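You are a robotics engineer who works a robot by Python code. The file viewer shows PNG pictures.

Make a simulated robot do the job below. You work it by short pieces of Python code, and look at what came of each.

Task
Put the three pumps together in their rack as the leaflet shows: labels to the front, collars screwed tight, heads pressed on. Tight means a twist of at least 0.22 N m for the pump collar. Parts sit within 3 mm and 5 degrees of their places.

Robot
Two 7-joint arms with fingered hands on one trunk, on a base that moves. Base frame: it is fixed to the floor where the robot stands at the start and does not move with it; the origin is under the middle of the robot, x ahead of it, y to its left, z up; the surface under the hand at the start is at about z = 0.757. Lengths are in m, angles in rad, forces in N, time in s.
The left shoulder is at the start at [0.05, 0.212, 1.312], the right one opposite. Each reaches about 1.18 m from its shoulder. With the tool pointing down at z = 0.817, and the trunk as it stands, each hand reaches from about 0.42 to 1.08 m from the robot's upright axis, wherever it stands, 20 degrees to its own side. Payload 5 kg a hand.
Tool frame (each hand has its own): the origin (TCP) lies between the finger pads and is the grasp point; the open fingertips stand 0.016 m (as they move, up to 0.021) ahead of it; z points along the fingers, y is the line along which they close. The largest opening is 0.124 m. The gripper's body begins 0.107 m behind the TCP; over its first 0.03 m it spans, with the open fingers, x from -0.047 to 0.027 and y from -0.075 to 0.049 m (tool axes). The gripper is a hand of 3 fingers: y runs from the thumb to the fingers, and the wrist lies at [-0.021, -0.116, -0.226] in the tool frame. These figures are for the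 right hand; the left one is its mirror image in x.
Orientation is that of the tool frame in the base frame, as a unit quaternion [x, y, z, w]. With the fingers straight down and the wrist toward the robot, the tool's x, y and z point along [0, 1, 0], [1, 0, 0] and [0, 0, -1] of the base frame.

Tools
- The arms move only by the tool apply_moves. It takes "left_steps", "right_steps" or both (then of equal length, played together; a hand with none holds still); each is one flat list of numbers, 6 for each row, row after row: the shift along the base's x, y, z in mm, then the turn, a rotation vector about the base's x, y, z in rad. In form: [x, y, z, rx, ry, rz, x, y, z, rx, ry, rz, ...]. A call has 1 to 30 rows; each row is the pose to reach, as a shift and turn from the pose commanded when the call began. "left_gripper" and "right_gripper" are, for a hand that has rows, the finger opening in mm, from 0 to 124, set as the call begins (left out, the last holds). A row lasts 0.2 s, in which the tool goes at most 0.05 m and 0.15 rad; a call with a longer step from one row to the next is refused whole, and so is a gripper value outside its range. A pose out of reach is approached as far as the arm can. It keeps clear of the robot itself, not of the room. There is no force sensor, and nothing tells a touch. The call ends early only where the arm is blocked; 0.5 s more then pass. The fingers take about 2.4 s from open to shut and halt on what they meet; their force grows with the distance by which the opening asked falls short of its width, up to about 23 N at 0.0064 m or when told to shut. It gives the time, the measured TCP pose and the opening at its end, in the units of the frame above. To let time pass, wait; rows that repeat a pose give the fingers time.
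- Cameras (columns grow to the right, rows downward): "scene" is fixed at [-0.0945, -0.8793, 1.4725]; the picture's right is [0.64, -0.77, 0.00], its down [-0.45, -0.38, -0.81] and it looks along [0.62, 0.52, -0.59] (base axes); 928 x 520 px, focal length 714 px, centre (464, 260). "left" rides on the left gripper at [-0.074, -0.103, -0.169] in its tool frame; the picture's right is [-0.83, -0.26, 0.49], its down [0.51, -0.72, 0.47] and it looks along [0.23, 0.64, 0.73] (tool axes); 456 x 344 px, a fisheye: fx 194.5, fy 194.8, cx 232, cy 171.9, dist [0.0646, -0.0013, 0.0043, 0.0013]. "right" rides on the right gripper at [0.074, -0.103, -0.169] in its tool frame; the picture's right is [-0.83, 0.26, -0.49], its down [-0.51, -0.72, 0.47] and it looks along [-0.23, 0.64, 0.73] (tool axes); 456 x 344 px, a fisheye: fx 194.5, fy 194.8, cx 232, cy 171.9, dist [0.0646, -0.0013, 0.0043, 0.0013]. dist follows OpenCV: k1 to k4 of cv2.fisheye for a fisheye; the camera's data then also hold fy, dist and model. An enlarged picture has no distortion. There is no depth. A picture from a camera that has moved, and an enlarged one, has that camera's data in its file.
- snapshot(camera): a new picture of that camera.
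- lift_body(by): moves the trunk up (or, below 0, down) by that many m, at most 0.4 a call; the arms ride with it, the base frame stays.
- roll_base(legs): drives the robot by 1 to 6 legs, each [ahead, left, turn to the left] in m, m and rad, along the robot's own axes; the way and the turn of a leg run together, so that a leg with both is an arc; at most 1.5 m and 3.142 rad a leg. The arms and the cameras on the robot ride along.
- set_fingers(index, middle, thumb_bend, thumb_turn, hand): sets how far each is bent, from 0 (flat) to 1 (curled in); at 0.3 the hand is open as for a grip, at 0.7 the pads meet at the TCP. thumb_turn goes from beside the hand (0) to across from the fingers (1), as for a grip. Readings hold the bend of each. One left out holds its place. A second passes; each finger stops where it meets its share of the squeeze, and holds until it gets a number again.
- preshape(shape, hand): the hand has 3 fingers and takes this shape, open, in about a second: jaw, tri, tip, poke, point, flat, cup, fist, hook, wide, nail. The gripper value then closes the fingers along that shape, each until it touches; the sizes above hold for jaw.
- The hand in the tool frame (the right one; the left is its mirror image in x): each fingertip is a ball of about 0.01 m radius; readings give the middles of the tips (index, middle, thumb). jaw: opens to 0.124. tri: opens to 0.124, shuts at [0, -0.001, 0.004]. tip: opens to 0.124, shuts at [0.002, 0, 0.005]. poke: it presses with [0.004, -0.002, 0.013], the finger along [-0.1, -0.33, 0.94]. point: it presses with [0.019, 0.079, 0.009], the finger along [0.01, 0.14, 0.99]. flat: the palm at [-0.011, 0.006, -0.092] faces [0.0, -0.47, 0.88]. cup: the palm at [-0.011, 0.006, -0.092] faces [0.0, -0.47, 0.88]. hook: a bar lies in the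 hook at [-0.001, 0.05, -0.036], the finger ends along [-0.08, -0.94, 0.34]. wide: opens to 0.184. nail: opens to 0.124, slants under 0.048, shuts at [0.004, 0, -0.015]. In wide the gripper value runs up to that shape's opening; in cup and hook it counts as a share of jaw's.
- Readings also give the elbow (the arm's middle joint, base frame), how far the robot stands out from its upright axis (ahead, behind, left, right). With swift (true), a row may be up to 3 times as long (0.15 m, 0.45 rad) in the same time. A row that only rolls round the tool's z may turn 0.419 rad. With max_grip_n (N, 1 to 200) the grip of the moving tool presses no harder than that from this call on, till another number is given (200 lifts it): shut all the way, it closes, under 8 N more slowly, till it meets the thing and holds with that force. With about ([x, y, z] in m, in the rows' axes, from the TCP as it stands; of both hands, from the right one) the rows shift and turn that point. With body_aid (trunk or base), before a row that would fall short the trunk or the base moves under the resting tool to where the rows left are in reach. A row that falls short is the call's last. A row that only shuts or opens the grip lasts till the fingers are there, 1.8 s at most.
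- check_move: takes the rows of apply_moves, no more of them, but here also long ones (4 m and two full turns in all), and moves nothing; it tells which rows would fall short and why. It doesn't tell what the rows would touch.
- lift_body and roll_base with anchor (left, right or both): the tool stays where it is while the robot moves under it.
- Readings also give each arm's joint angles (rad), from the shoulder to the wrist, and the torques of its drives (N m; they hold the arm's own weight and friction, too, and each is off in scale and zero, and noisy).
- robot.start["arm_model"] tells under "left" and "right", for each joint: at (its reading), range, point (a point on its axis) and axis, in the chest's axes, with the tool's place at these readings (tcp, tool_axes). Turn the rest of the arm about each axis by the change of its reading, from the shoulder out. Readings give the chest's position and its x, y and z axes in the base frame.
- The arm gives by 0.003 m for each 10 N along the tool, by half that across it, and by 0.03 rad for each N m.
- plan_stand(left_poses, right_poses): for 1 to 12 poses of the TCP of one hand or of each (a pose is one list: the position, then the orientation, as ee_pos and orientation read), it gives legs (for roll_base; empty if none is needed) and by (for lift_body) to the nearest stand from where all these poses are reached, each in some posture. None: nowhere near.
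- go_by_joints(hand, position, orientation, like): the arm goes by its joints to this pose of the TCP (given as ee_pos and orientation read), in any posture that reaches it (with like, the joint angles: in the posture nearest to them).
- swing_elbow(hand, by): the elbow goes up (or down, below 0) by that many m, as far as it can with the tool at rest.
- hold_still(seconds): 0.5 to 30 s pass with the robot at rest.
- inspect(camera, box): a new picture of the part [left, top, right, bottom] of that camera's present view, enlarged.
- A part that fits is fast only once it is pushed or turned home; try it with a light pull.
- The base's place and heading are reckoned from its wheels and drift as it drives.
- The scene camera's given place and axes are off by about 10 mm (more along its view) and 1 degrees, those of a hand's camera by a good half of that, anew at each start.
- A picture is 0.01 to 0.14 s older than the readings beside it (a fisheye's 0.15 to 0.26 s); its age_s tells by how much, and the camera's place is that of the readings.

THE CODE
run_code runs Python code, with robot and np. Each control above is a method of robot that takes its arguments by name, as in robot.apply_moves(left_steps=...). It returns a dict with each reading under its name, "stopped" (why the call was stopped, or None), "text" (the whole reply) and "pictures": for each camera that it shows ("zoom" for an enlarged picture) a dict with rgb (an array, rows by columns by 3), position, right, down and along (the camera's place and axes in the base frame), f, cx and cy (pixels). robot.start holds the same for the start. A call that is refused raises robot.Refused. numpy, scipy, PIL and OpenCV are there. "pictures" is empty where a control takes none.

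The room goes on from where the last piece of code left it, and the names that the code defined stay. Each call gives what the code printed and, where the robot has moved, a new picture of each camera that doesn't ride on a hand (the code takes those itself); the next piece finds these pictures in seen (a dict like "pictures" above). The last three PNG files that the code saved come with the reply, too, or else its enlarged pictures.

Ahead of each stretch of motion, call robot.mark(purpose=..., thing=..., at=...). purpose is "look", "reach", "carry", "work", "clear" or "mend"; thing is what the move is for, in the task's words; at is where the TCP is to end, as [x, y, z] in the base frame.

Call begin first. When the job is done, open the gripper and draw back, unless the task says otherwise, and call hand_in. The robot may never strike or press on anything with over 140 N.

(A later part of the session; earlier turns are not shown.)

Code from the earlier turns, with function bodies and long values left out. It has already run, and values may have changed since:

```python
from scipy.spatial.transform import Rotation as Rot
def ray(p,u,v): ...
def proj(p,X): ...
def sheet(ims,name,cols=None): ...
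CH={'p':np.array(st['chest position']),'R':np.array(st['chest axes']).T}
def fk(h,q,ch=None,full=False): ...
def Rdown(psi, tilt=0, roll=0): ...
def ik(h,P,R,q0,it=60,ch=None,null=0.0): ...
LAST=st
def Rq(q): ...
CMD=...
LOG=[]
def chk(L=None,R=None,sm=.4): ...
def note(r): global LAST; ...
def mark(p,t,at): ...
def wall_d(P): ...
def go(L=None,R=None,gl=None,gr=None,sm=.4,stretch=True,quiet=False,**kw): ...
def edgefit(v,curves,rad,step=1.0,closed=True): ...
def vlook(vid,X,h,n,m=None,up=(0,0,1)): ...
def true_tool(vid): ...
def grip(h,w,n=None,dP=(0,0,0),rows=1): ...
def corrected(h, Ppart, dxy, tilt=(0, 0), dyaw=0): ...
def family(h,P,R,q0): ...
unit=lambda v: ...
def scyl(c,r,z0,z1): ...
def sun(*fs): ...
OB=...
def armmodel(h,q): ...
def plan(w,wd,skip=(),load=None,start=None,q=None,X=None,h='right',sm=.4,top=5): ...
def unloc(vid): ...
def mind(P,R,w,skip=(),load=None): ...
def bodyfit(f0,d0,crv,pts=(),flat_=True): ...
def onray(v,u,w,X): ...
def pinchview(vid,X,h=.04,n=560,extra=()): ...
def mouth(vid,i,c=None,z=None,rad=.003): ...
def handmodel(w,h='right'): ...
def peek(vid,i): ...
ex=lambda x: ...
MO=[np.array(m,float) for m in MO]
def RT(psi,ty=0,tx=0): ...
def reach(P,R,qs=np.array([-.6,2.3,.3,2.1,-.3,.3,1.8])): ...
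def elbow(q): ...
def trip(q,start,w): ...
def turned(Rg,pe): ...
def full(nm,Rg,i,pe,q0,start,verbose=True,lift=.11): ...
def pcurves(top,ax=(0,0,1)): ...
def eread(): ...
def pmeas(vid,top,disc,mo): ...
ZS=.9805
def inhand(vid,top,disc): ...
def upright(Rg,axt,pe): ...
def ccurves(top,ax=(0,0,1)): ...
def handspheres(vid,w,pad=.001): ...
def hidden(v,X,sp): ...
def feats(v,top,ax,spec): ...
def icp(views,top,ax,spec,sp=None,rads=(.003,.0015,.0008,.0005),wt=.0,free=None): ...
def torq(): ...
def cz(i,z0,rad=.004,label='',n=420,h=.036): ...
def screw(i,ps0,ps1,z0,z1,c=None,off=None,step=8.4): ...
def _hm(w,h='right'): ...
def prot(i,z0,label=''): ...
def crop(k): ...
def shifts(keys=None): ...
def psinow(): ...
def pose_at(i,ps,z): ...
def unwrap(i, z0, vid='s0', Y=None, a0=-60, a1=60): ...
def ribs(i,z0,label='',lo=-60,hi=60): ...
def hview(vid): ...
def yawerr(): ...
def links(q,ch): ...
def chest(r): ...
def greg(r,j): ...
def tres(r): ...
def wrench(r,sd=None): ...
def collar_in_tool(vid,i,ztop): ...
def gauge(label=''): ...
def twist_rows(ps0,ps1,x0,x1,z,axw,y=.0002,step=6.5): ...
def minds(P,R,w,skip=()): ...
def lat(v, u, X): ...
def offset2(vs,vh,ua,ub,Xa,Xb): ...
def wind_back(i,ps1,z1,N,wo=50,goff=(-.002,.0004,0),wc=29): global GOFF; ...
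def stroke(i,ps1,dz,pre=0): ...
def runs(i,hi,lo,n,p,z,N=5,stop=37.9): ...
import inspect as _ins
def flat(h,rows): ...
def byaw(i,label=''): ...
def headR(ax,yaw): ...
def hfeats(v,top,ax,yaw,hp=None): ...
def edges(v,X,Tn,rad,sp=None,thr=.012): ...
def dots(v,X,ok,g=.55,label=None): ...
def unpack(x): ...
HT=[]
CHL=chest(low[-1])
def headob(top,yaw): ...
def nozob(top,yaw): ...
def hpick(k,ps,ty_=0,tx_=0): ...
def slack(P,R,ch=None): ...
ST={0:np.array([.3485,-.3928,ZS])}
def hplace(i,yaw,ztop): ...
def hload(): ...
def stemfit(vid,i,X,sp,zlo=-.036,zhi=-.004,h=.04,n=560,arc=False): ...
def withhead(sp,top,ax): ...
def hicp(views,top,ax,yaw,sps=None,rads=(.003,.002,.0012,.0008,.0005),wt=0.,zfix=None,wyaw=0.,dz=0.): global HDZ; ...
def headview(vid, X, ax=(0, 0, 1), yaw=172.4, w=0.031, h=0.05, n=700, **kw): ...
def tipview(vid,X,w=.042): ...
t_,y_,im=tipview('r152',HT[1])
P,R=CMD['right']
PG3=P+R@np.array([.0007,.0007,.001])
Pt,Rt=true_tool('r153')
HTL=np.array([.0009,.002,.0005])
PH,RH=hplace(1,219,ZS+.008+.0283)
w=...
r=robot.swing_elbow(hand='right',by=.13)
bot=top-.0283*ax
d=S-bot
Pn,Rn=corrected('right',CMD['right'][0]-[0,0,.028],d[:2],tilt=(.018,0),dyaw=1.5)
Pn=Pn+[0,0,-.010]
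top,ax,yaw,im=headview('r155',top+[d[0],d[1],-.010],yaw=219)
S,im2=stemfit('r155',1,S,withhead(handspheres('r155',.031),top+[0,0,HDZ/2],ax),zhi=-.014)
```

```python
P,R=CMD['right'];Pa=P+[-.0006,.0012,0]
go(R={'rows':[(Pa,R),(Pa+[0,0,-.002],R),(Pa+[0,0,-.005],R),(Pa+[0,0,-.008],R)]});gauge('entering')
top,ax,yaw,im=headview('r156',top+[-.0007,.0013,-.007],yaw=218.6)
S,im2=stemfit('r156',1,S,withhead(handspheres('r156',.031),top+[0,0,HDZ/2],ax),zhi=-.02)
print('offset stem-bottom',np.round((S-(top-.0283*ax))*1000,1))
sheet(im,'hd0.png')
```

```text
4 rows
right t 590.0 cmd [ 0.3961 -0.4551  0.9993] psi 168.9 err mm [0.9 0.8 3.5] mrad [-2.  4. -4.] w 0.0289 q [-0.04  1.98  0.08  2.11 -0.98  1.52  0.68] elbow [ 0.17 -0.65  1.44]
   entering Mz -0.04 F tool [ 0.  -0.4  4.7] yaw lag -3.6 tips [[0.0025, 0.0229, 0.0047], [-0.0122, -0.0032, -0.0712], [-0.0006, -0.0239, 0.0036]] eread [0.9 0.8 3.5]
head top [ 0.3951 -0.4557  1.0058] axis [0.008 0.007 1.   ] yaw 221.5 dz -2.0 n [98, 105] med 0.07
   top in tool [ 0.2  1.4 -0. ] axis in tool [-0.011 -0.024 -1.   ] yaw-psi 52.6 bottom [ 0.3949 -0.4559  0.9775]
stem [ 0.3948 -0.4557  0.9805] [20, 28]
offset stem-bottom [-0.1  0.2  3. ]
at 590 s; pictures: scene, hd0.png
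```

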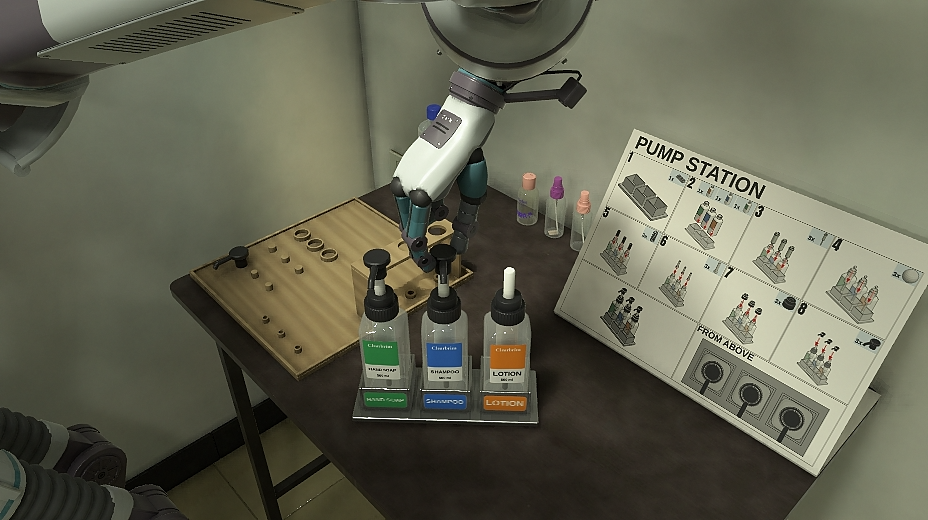

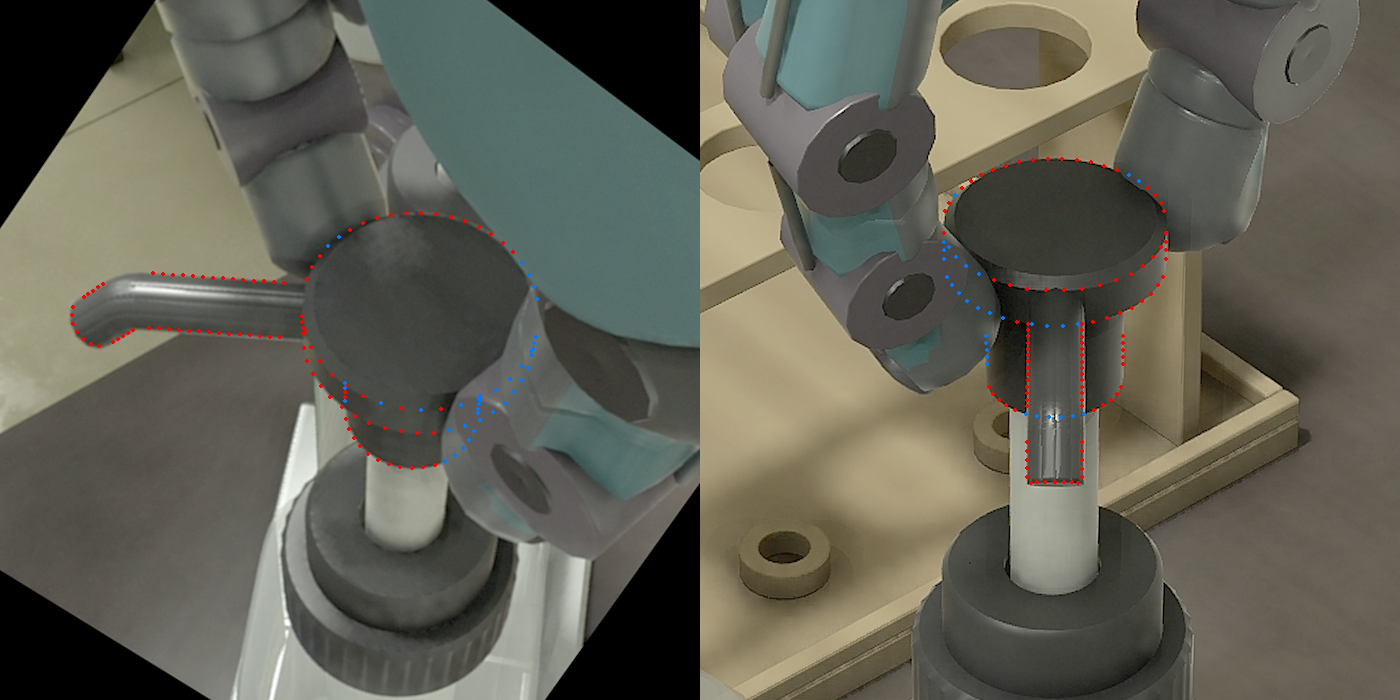

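```python
HTL=np.array([.0004,.0015,0])
P,R=CMD['right'];C=P+R@HTL;rz=lambda a:Rot.from_rotvec([0,0,np.radians(a)]).as_matrix()
mark('work','pump head for the shampoo',np.r_[P[:2],.9835])
go(R={'rows':[(C-rz(a_)@R@HTL+[0,0,-z_],rz(a_)@R) for a_,z_ in((-1.5,0),(-2.7,.002),(-2.7,.0045),(-2.7,.007),(-2.7,.009))]},max_grip_n=20);gauge('pressing')
top,ax,yaw,im=headview('r157',top+[0,0,-.006],yaw=218.6)
sheet(im,'hd0.png')
```

```text
5 rows
right t 591.3 cmd [ 0.3961 -0.4552  0.9903] psi 166.2 err mm [-0.4  0.8  6.4] mrad [-4.  1.  4.] w 0.0269 q [-0.05  1.98  0.08  2.11 -0.98  1.5   0.71] elbow [ 0.17 -0.65  1.44]
   pressing Mz 0.12 F tool [-0.8  0.6  8.9] yaw lag 3.8 tips [[0.0024, 0.0224, 0.0049], [-0.0122, -0.0032, -0.0712], [-0.0005, -0.0237, 0.0029]] eread [-0.4  0.8  6.4]
head top [ 0.395  -0.4544  0.9976] axis [-0.015  0.014  1.   ] yaw 218.9 dz 0.1 n [99, 105] med 0.07
   top in tool [ 0.7  1.2 -1.5] axis in tool [-0.01  -0.001 -1.   ] yaw-psi 52.7 bottom [ 0.3954 -0.4548  0.9693]
at 592 s; pictures: scene, hd0.png
```

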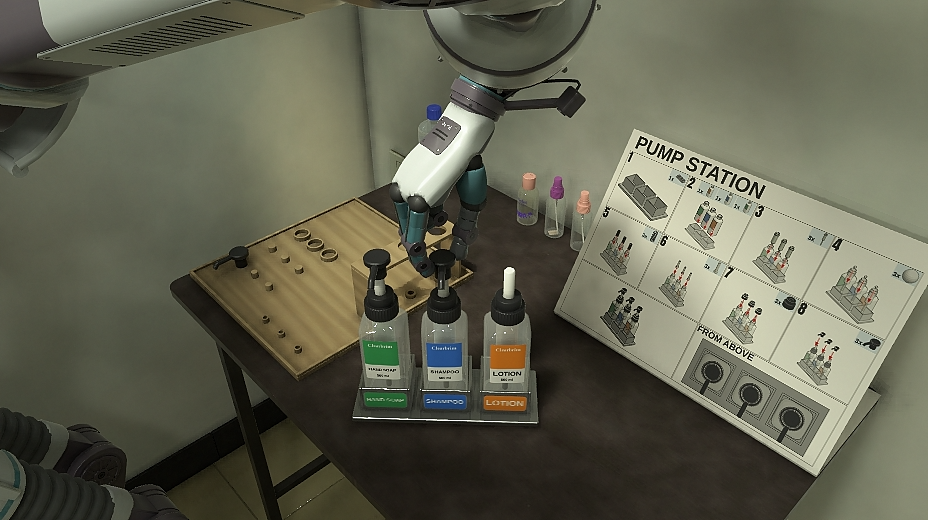

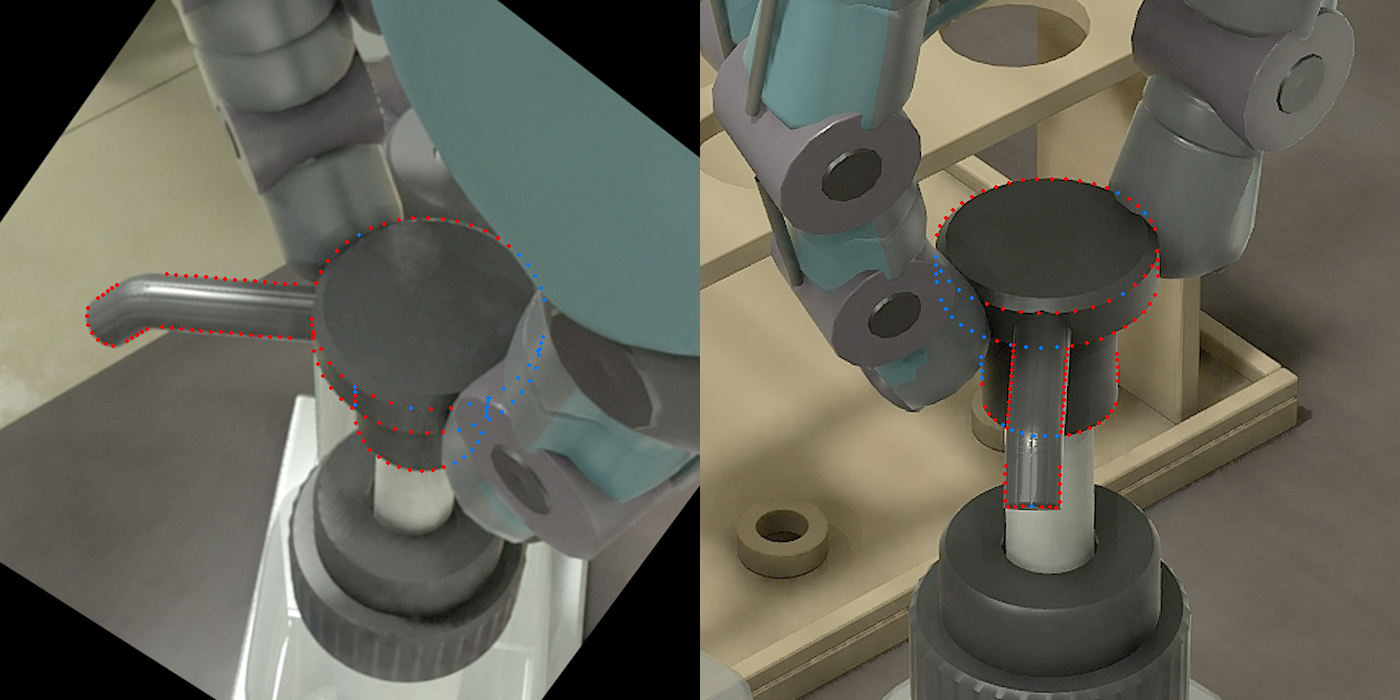

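```python
P,R=CMD['right'];C=P+R@HTL
go(R={'rows':[(C-rz(a_)@R@HTL+[.0003*t,-.0005*t,-.0062*t],rz(a_)@R) for a_,t in((-.4,.34),(-.7,.67),(-.7,1))]},max_grip_n=200);gauge('home')
top,ax,yaw,im=headview('r158',top+[0,0,-.001],yaw=218.3)
sheet(im,'hd0.png')
```

```text
3 rows
right t 592.7 cmd [ 0.3964 -0.4557  0.9841] psi 165.5 err mm [-0.6 -0.2  8.1] mrad [-3. -3.  2.] w 0.0278 q [-0.05  1.97  0.07  2.11 -0.98  1.5   0.71] elbow [ 0.17 -0.65  1.44]
   home Mz -0.00 F tool [-0.2 -0.  18.3] yaw lag 1.6 tips [[0.0024, 0.0224, 0.0049], [-0.0122, -0.0032, -0.0712], [-0.0005, -0.0237, 0.0029]] eread [-0.6 -0.2  8.1]
head top [ 0.3952 -0.4552  0.9953] axis [-0.021 -0.005  1.   ] yaw 218.8 dz 2.3 n [95, 101] med 0.07
   top in tool [ 1.   0.1 -4.2] axis in tool [ 0.007 -0.003 -1.   ] yaw-psi 53.3 bottom [ 0.3958 -0.455   0.967 ]
at 594 s; pictures: scene, hd0.png
```

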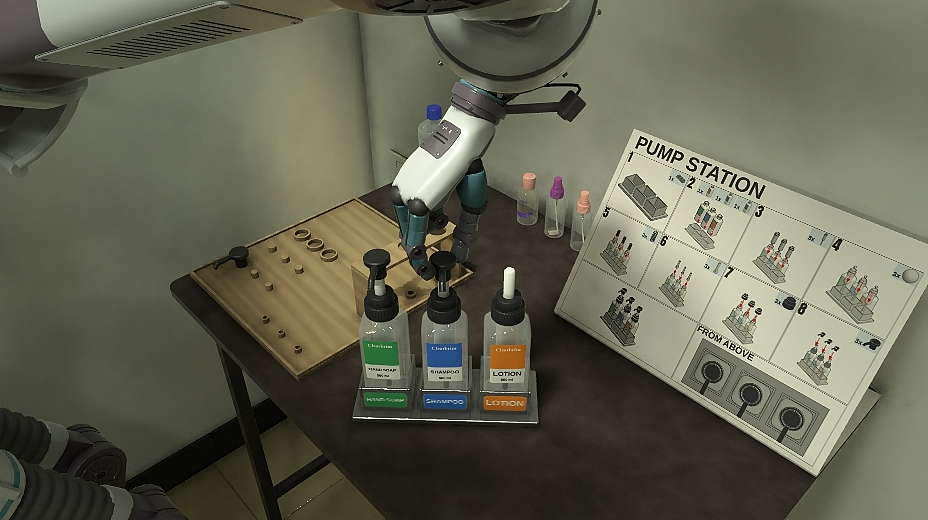

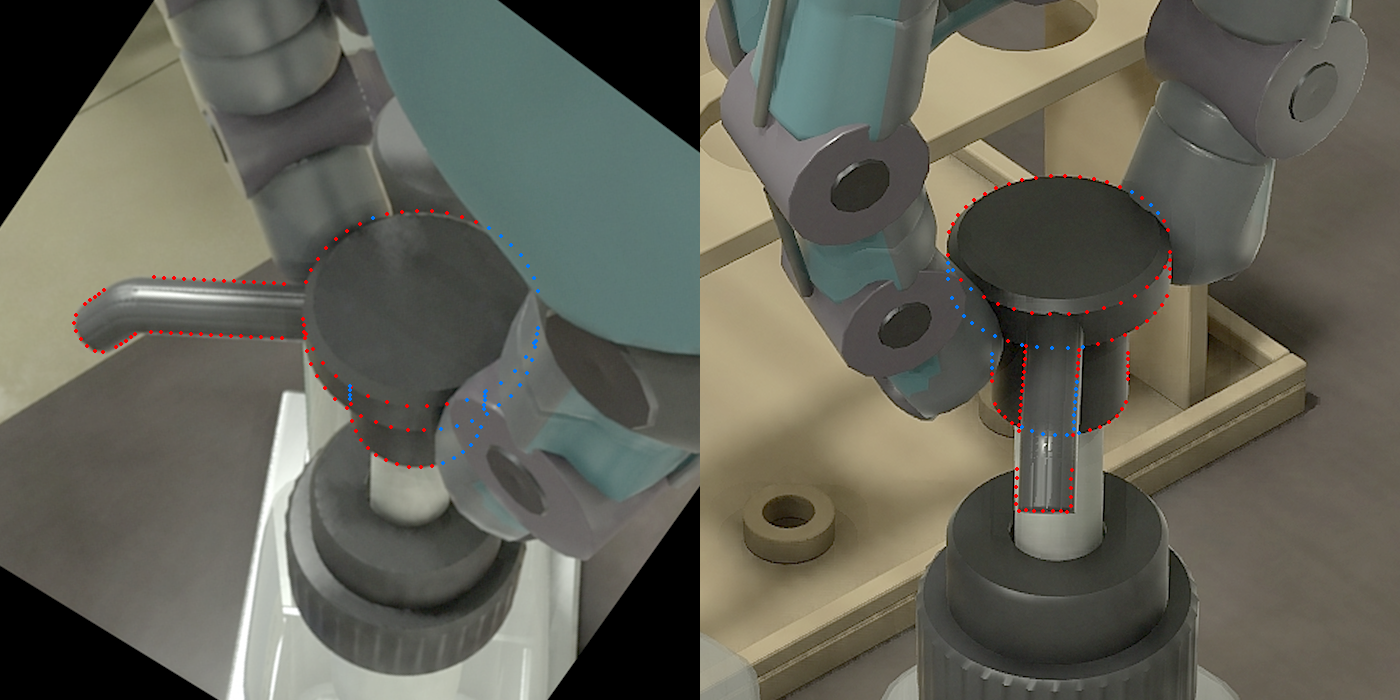

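```python
P,R=CMD['right']
go(R={'rows':[(P+[0,0,z_],R) for z_ in(.003,.0058)]},quiet=True);gauge('eased')
mark('clear','pump head for the shampoo',P+[0,0,.05])
grip('right',42,None)
top,ax,yaw,im=headview('r159',top,yaw=218.5,w=.042);y,im2=byaw(1)
def seat(i,yaw):
    # scene camera alone: the head's top over the collar's top, both on the same upright axis
    Y,imc=cz(i,.9415,label='P%d'%i);X=np.r_[Y[:2],Y[2]+.055];v=vlook('s0',X-[0,0,.025],.05,640)
    F,Tn,kd=hfeats(v,X,[0,0,1],yaw);d,q=edgefit(v,[np.array([a-1e-4*t,a+1e-4*t]) for a,t in zip(F[kd==0],Tn[kd==0])],.004/.05*320)
    r_=ray(v,*(proj(v,X)+d));o=v['position'];hd=unit(np.r_[(X-o)[:2],0]);Z=o+r_*((X-o)@hd)/(r_@hd)
    t_,a_,y_,im=hicp([v],Z,[0,0,1],yaw,zfix=Z[2],wt=60,rads=(.002,.0012,.0008,.0005))
    print('   pump %d: head top over collar %.1f mm, sideways %.1f, nozzle %.1f from the front'%(i,1000*(Z[2]-Y[2]),1000*(Z-Y)@np.cross(hd,[0,0,1]),y_-216.82));return im[0]
sheet([seat(0,215.6),seat(1,yaw)],'hd1.png');sheet(im,'hd0.png')
OB['stem1']=sun(OB['stem1'],headob(top,yaw))
```

```text
eased Mz 0.05 F tool [ 0.3 -0.3  6.1] yaw lag 1.7 tips [[0.0024, 0.0224, 0.0049], [-0.0122, -0.0032, -0.0712], [-0.0005, -0.0237, 0.0029]] eread [-0.6 -0.7  2.8]
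t 595.9 w 0.04 tips [[0.0006, 0.0295, 0.0053], [-0.0118, -0.0039, -0.0579], [0.0004, -0.0334, 0.0036]]
head top [ 0.394  -0.456   0.9962] axis [-0.014 -0.003  1.   ] yaw 218.8 dz 0.2 n [93, 119] med 0.08
   top in tool [ 0.7  1.5 -5.1] axis in tool [ 0.004 -0.007 -1.   ] yaw-psi 53.3 bottom [ 0.3944 -0.4559  0.968 ]
   bottle 1  yaw 2.3 side 0.5 back 1.8
P0 collar top z 0.9426 lateral 1.9 q 3.70
head top [ 0.3483 -0.3936  0.997 ] axis [-0.003  0.001  1.   ] yaw 215.7 dz 0.0 n [122] med 0.06
   pump 0: head top over collar 54.5 mm, sideways -0.1, nozzle -1.2 from the front
P1 collar top z 0.9417 lateral -1.5 q 3.42
head top [ 0.3947 -0.4554  0.9956] axis [-0.009 -0.     1.   ] yaw 218.8 dz 0.0 n [122] med 0.08
   pump 1: head top over collar 53.9 mm, sideways 0.2, nozzle 2.0 from the front
at 596 s; pictures: scene, hd1.png, hd0.png
```

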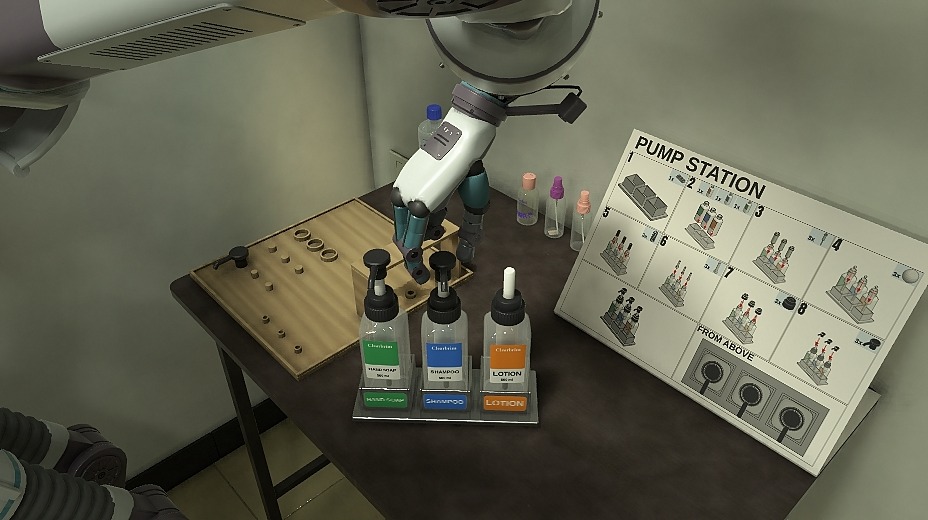

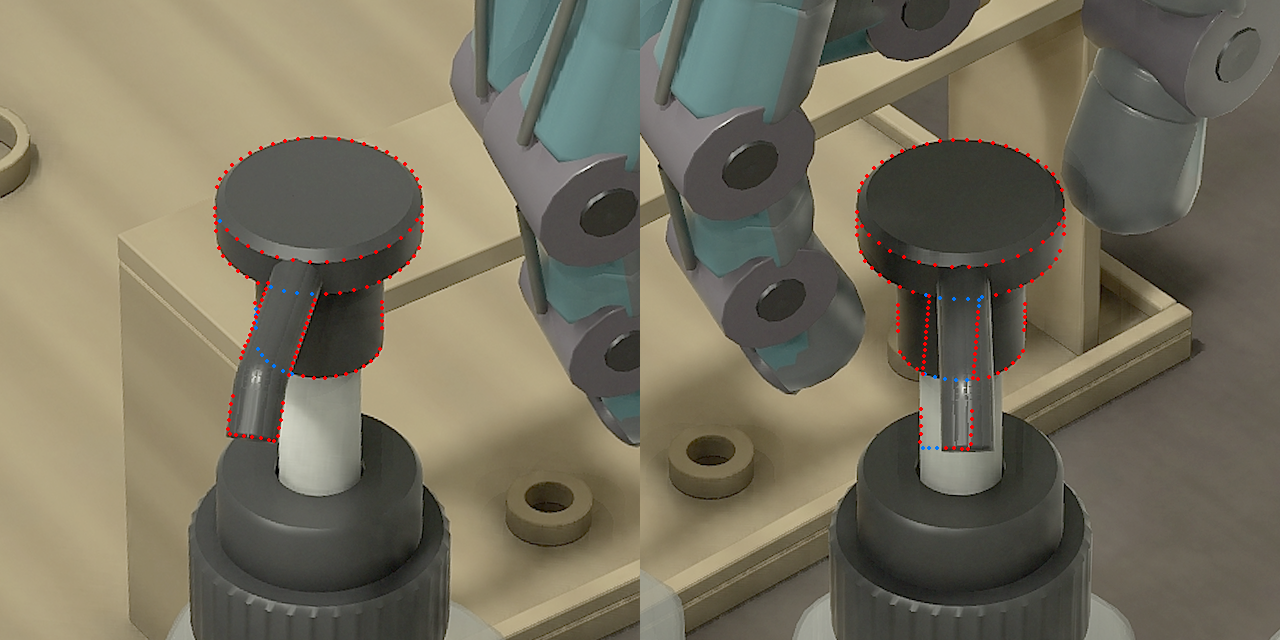

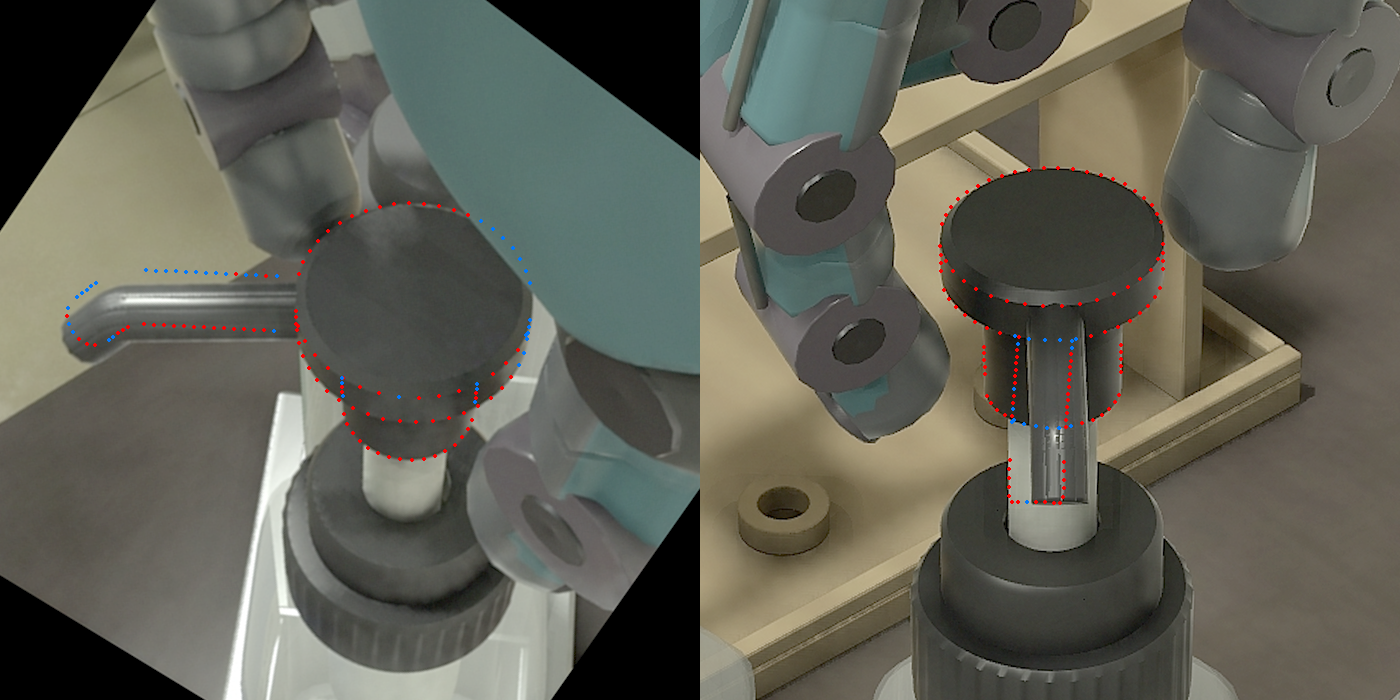

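```python
_hicp=hicp
def yawscan(views,top,ax,yaw,sps,dz):
    ys=yaw+np.arange(-9,9.1,.5);sc_=[]
    for y_ in ys:
        s=0
        for v,sp in zip(views,sps):
            X,Tn,kd=hfeats(v,np.array(top)+[0,0,dz*(v['cam']!='scene')],ax,y_);X,Tn=X[kd==1],Tn[kd==1]
            ok,m,nr,sc,w_=edges(v,X,Tn,.0006,sp);s+=(w_*ok).sum()
        sc_.append(s)
    return ys[np.argmax(np.convolve(sc_,[.25,.5,.25],'same'))]
def hicp(views,top,ax,yaw,sps=None,dz=0.,**kw):
    sps=sps or [None]*len(views)
    import io,contextlib
    with contextlib.redirect_stdout(io.StringIO()): t_,a_,y_,_=_hicp(views,top,ax,yaw,sps,dz=dz,**kw)
    y2=yawscan(views,t_,a_,yaw,sps,HDZ)
    kw['rads']=(.001,.0007,.0005)
    return _hicp(views,t_,a_ if not kw.get('wt') else ax,y2,sps,dz=HDZ,**kw)
top,ax,yaw,im=headview('r159',top,yaw=219,w=.042)
sheet([seat(0,215.6),seat(1,219)],'hd1.png');sheet(im,'hd0.png');print(eread(),CMD['right'][0])
```

```text
head top [ 0.3941 -0.4559  0.9962] axis [-0.013 -0.002  1.   ] yaw 222.8 dz 0.5 n [117, 128] med 0.07
   top in tool [ 0.6  1.4 -5.3] axis in tool [ 0.003 -0.009 -1.   ] yaw-psi 57.2 bottom [ 0.3945 -0.4559  0.9679]
P0 collar top z 0.9426 lateral 1.9 q 3.70
head top [ 0.3482 -0.3936  0.997 ] axis [-0.007  0.     1.   ] yaw 215.6 dz 0.0 n [121] med 0.05
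   pump 0: head top over collar 54.5 mm, sideways -0.1, nozzle -1.2 from the front
P1 collar top z 0.9417 lateral -1.5 q 3.41
head top [ 0.3946 -0.4554  0.9956] axis [-0.013 -0.001  1.   ] yaw 222.8 dz 0.0 n [128] med 0.10
   pump 1: head top over collar 53.9 mm, sideways 0.2, nozzle 6.0 from the front
[-0.0006 -0.0008  0.0017] [ 0.3964 -0.4557  0.9899]
at 596 s; pictures: hd1.png, hd0.png
```

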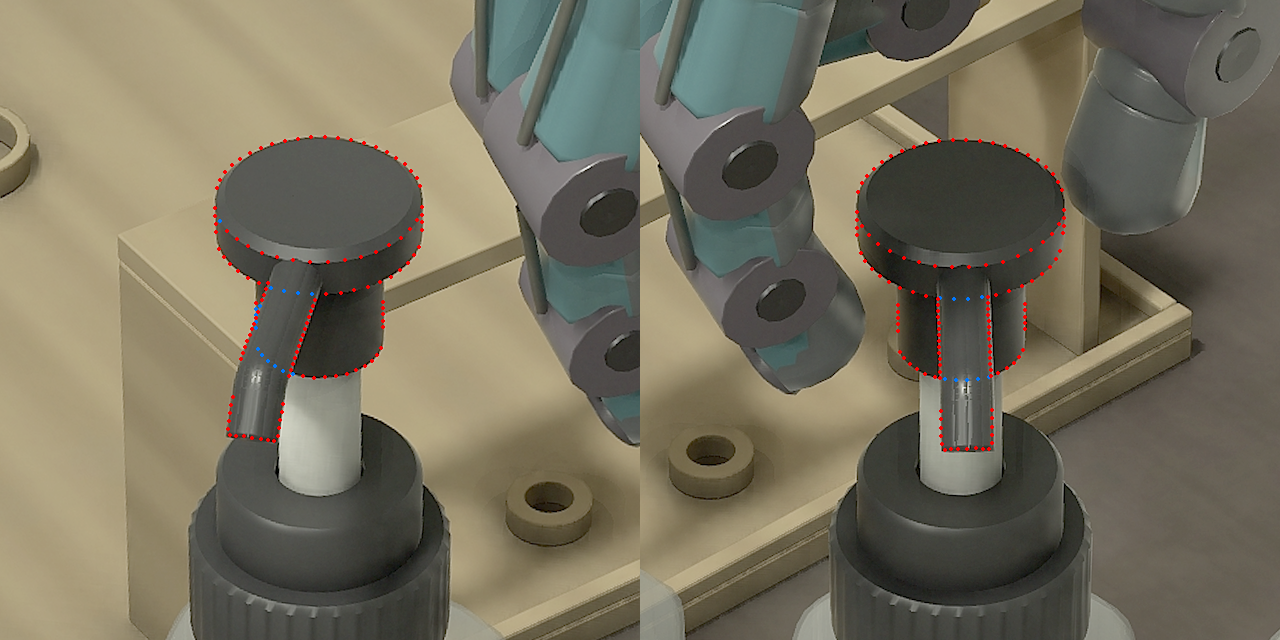

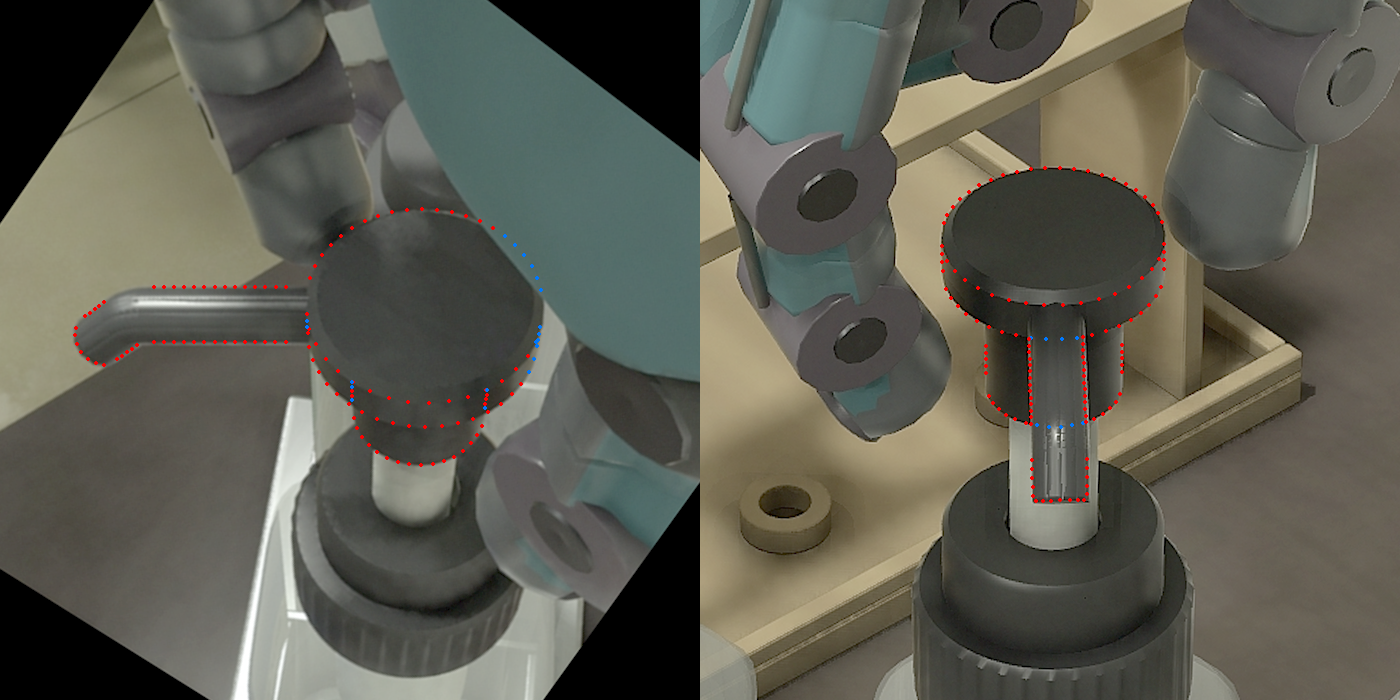

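```python
P,R=CMD['right'];Pn=P+[0,0,.0052]
mark('mend','pump head for the shampoo',Pn)
go(R={'rows':[(Pn,R)]},quiet=True)
r=grip('right',24,5,rows=3)
top,ax,yaw,im=headview('r160',top,yaw=222.8);gauge('pinched')
sheet(im,'hd0.png')
```

```text
t 597.8 w 0.0267 tips [[0.0025, 0.0243, 0.0055], [-0.0117, -0.0054, -0.0649], [-0.0005, -0.0235, 0.0045]]
head top [ 0.3935 -0.4562  0.9962] axis [-0.026 -0.004  1.   ] yaw 223.4 dz -2.1 n [102, 110] med 0.08
   top in tool [1.4 2.4 1.5] axis in tool [ 0.007  0.004 -1.   ] yaw-psi 57.8 bottom [ 0.3942 -0.4561  0.968 ]
   pinched Mz -0.07 F tool [-0.   0.5  0.7] yaw lag 1.7 tips [[0.0025, 0.0243, 0.0055], [-0.0117, -0.0054, -0.0649], [-0.0005, -0.0235, 0.0045]] eread [-1.1  1.4  1.6]
at 598 s; pictures: scene, hd0.png
```

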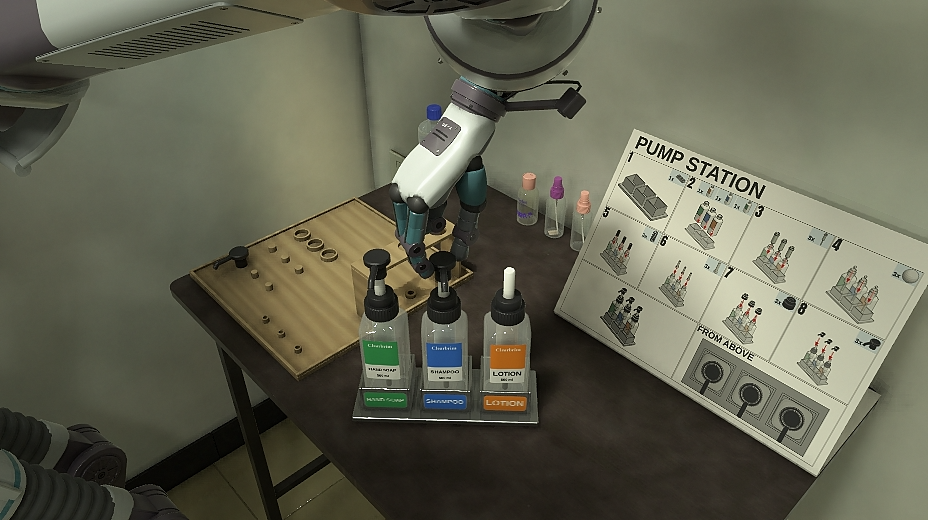

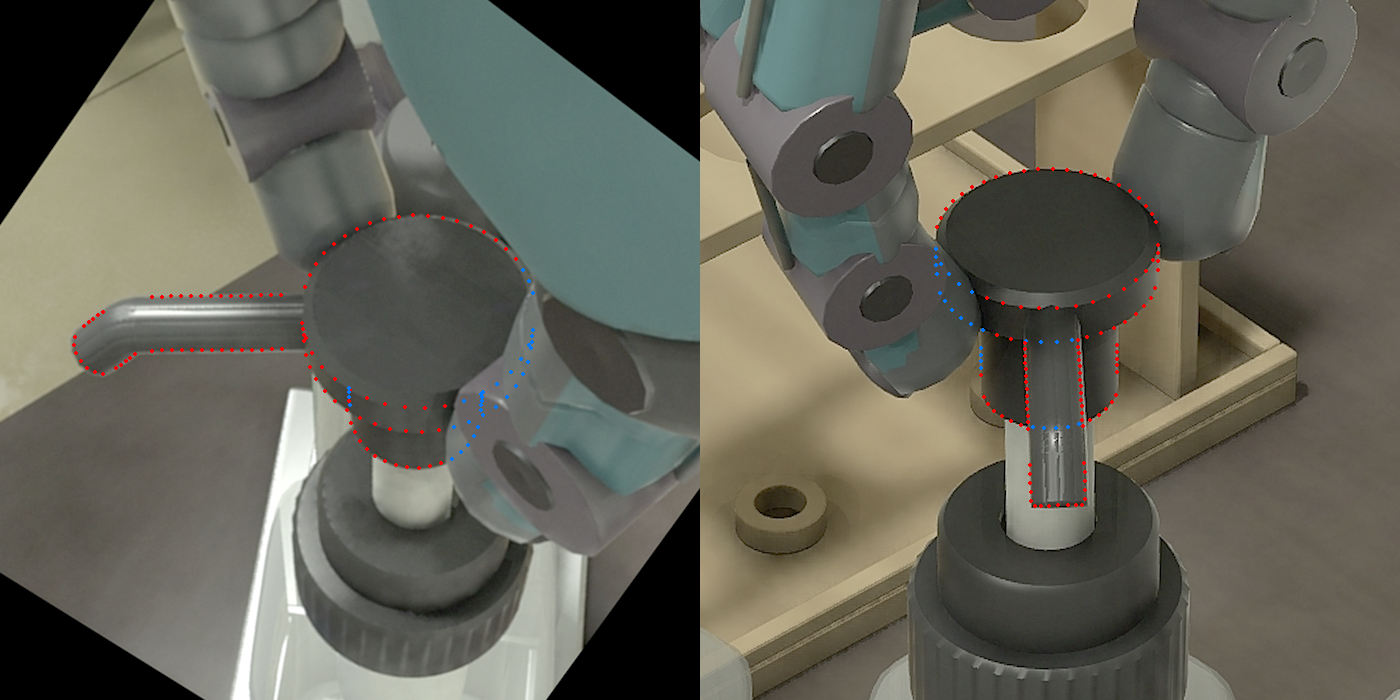

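```python
HTL=np.array([.0012,.002,0]);P,R=CMD['right'];C=P+R@HTL
go(R={'rows':[(C-rz(a_)@R@HTL+[.0003*t,0,0],rz(a_)@R) for a_,t in((-3,.5),(-6,1))]})
top,ax,yaw,im=headview('r161',top,yaw=217.6);y,im2=byaw(1)
if 215.5<yaw<219.5:
    mark('clear','pump head for the shampoo',P+[0,0,.05])
    grip('right',42,None)
    top,ax,yaw,im=headview('r162',top,yaw=yaw,w=.042);y,im2=byaw(1)
    sheet([seat(1,yaw)],'hd1.png')
sheet(im,'hd0.png')
```

```text
2 rows
right t 598.6 cmd [ 0.3968 -0.4559  0.9951] psi 159.5 err mm [0.2 0.4 1.3] mrad [-5.  0.  5.] w 0.0267 q [-0.01  1.96  0.04  2.09 -0.95  1.48  0.78] elbow [ 0.16 -0.65  1.43]
head top [ 0.3956 -0.4565  0.9958] axis [-0.019 -0.009  1.   ] yaw 217.3 dz -1.2 n [97, 109] med 0.09
   top in tool [1.1 2.7 2.3] axis in tool [ 0.011 -0.004 -1.   ] yaw-psi 57.8 bottom [ 0.3962 -0.4563  0.9675]
   bottle 1  yaw 2.1 side 0.8 back 1.9
t 600.1 w 0.0397 tips [[0.0015, 0.0309, 0.0043], [-0.0129, -0.0043, -0.0571], [0.0001, -0.0319, 0.004]]
head top [ 0.3958 -0.4548  0.9954] axis [-0.013  0.003  1.   ] yaw 217.2 dz -1.1 n [124, 120] med 0.08
   top in tool [-0.2  3.4  2.7] axis in tool [-0.002 -0.006 -1.   ] yaw-psi 57.7 bottom [ 0.3962 -0.4549  0.9671]
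   bottle 1  yaw 2.3 side 0.5 back 1.8
P1 collar top z 0.9417 lateral -1.5 q 3.21
head top [ 0.3948 -0.4556  0.9963] axis [-0.015  0.002  1.   ] yaw 217.4 dz 0.0 n [127] med 0.09
   pump 1: head top over collar 54.6 mm, sideways 0.4, nozzle 0.5 from the front
at 600 s; pictures: scene, hd1.png, hd0.png
```

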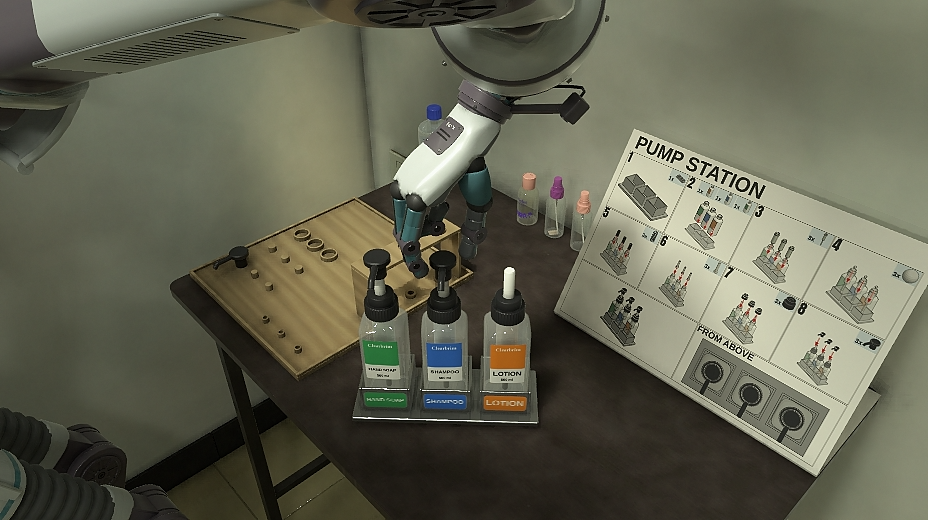

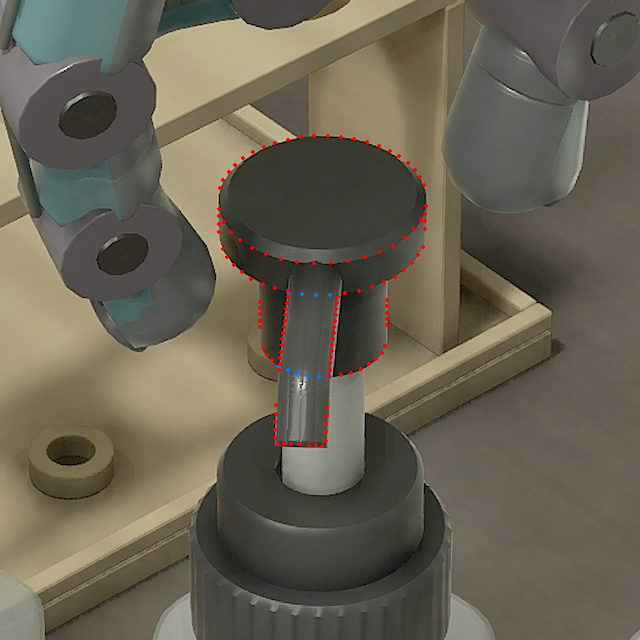

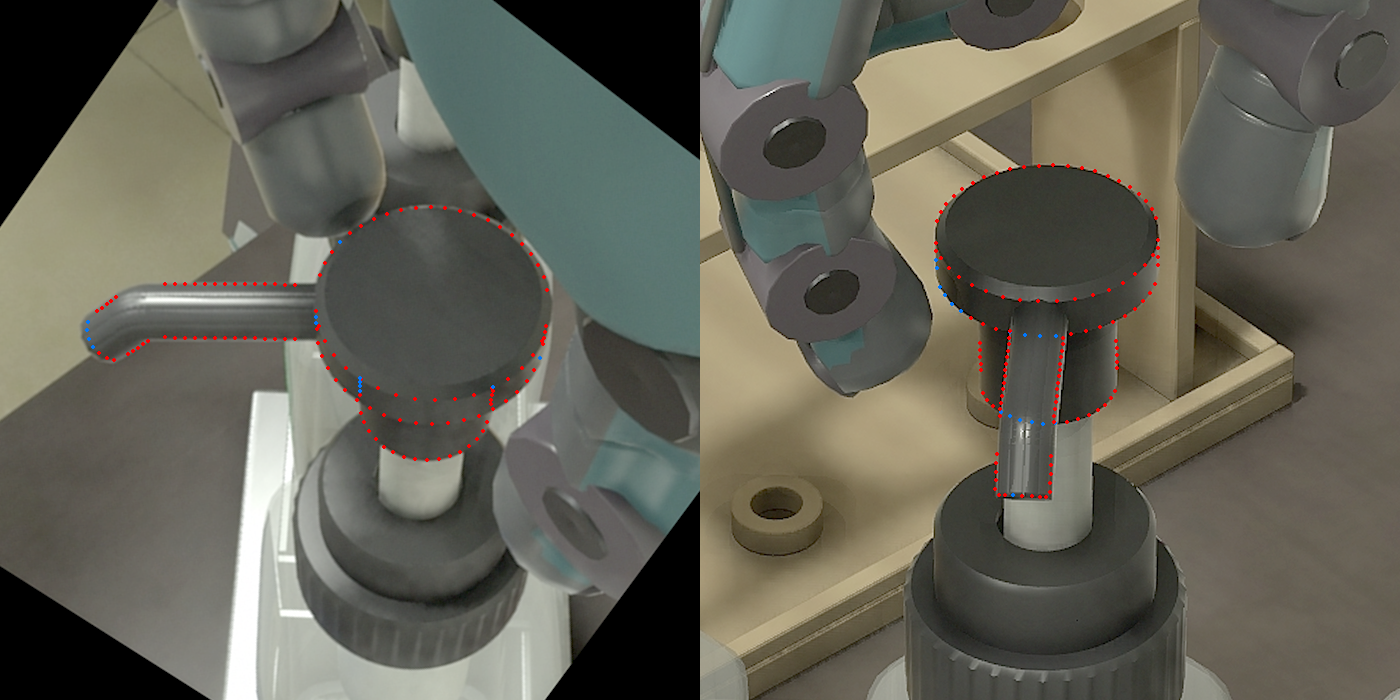

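```python
OB['stem1']=sun(scyl(MO[1],.0065,.94,ZS),headob(top,yaw))
PG,RG=hpick(0,122);P0_,R0_=CMD['right']
PM=np.array([PG[0],PG[1]-.02,PG[2]+.026+.09+.012])
w=[(P0_+[0,0,.04],R0_,.15),(np.array([.405,-.36,1.035]),Rdown(150)),(np.array([.402,-.10,.95]),Rdown(126)),(PM,RG)]
q=plan(w,.042,X=[HT[0]]);r=chk(R=w);print(slack(PM,RG),slack(PG,RG,CHL))
print(LAST['left_ee_pos'],LAST['left_elbow'])
for t,c,r in LOG:
    if 195<t<205 or 225<t<240: print(t,np.round(c['right'][0],3),np.round(r['right_ee_pos'],3),np.round(r['chest position'],3),np.round(r['left_ee_pos'],3),np.round(r['left_elbow'],3))
```

```text
14 rows; q [-0.8   2.55  0.81  2.27 -0.98  0.49  2.04] elbow [ 0.45 -0.46  1.4 ] margins [0.35 0.02 1.76 0.21 1.89 0.49 0.96] err 0.000 step 0.24 view 0.155
  clear: stem1 4 (index r0), stem0 25 (index r2), stem2 41 (thumb r0), top1 46 (index r0), top2 57 (thumb r0)
14 rows: every row is in reach
right fingertips at the last pose, as now bent (base frame): [[0.384, 0.011, 0.918], [0.414, -0.011, 0.98], [0.418, -0.042, 0.919]]
(0.03, array([-0.81,  2.54,  0.81,  2.27, -0.99,  0.5 ,  2.05])) (0.03, array([-0.92,  2.55,  0.9 ,  2.24, -1.3 ,  0.51,  2.27]))
[0.6425, -0.2696, 1.5432] [0.4924, 0.0795, 1.4418]
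196.3 [ 0.443 -0.519  0.96 ] [ 0.442 -0.519  0.96 ] [ 0.03  -0.001  1.321] [ 0.643 -0.269  1.542] [0.433 0.171 1.602]
199.8 [ 0.455 -0.054  0.97 ] [ 0.454 -0.052  0.969] [ 0.036 -0.     1.314] [ 0.643 -0.27   1.543] [0.431 0.166 1.599]
203.4 [ 0.454 -0.044  0.81 ] [ 0.456 -0.043  0.811] [ 0.06  -0.001  1.22 ] [ 0.642 -0.27   1.453] [0.511 0.11  1.396]
204.2 [ 0.455 -0.045  0.81 ] [ 0.455 -0.046  0.811] [0.06  0.    1.221] [ 0.642 -0.269  1.453] [0.511 0.109 1.393]
225.9 [ 0.347 -0.392  0.962] [ 0.348 -0.393  0.961] [ 0.06  -0.001  1.223] [ 0.643 -0.27   1.452] [0.511 0.112 1.394]
231.4 [ 0.612 -0.132  0.855] [ 0.613 -0.131  0.855] [ 0.037 -0.001  1.304] [ 0.643 -0.27   1.542] [0.493 0.078 1.443]
232.4 [ 0.612 -0.132  0.831] [ 0.611 -0.132  0.831] [ 0.036 -0.001  1.304] [ 0.643 -0.27   1.543] [0.493 0.078 1.443]
234.3 [ 0.612 -0.132  0.831] [ 0.611 -0.132  0.832] [ 0.036 -0.001  1.304] [ 0.643 -0.27   1.543] [0.493 0.078 1.443]
235.5 [ 0.612 -0.132  0.861] [ 0.609 -0.131  0.861] [ 0.036 -0.001  1.304] [ 0.643 -0.27   1.543] [0.493 0.078 1.443]
239.3 [ 0.443 -0.518  1.008] [ 0.445 -0.52   1.01 ] [ 0.036 -0.001  1.304] [ 0.643 -0.27   1.543] [0.493 0.078 1.443]
at 600 s; pictures: scene
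```

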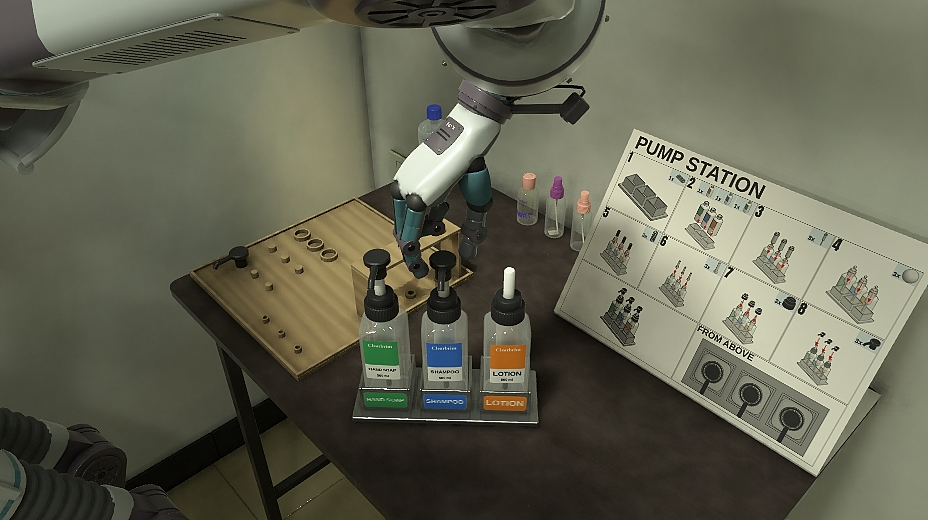

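```python
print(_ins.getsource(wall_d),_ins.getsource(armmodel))
def chmix(t): return {'p':CH['p']+(CHL['p']-np.array([.036,-.001,1.304]))*t,'R':Rot.from_rotvec(Rot.from_matrix(CHL['R']@CH['R'].T).as_rotvec()*t).as_matrix()@CH['R']}
for t in (.45,.6,.75,1): print(t,slack(PG,RG,chmix(t)),slack(PG+[0,0,.03+.09*t],RG))
CH0=dict(CH);ql=np.array(LAST['left_joint angles']);PL=np.array(LAST['left_ee_pos']);RL=Rq(LAST['left_orientation'])
A=armmodel('left',ql);print('now',(OB['sidewall'](A[:,:3])-A[:,3]).min(),np.round(ql,2))
CH.update(chmix(1));q_,e,er=ik('left',PL-[0,0,.09],RL,ql)
for qq in [q_]+family('left',PL-[0,0,.09],RL,q_)[::4][:12]:
    A=armmodel('left',qq);print(np.round(qq,2),np.round(fk('left',qq,full=True)[2][3],2),'wall %.3f'%(OB['sidewall'](A[:,:3])-A[:,3]).min())
CH.update(CH0)
```

```text
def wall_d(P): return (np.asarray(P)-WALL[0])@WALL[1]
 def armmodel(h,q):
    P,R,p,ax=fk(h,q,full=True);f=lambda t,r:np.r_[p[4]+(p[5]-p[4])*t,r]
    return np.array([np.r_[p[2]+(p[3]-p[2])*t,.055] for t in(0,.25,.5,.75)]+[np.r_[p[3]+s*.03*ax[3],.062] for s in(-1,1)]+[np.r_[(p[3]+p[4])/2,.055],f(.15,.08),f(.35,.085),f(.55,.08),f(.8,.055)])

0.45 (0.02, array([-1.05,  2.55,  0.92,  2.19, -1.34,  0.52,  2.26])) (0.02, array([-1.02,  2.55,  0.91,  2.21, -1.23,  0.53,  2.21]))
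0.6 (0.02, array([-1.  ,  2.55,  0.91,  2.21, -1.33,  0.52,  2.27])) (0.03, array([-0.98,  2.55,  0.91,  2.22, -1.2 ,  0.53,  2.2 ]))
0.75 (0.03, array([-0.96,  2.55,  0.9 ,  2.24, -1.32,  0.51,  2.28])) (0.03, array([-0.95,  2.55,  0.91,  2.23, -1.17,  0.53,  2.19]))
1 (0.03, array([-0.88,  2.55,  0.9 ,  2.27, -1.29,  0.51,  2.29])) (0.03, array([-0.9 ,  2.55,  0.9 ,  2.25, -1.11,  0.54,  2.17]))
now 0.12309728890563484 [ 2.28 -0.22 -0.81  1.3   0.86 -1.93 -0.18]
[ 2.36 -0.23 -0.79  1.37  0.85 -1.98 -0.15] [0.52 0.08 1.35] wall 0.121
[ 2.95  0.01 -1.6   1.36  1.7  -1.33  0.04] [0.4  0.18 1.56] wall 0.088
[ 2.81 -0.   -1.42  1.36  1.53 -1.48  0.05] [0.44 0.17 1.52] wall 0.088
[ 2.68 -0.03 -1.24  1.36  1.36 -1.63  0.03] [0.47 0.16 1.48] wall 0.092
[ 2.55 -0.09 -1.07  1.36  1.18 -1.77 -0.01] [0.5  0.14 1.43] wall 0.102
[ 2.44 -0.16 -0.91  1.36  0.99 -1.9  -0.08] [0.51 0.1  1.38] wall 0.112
at 600 s; pictures: none, as the robot has not moved
```

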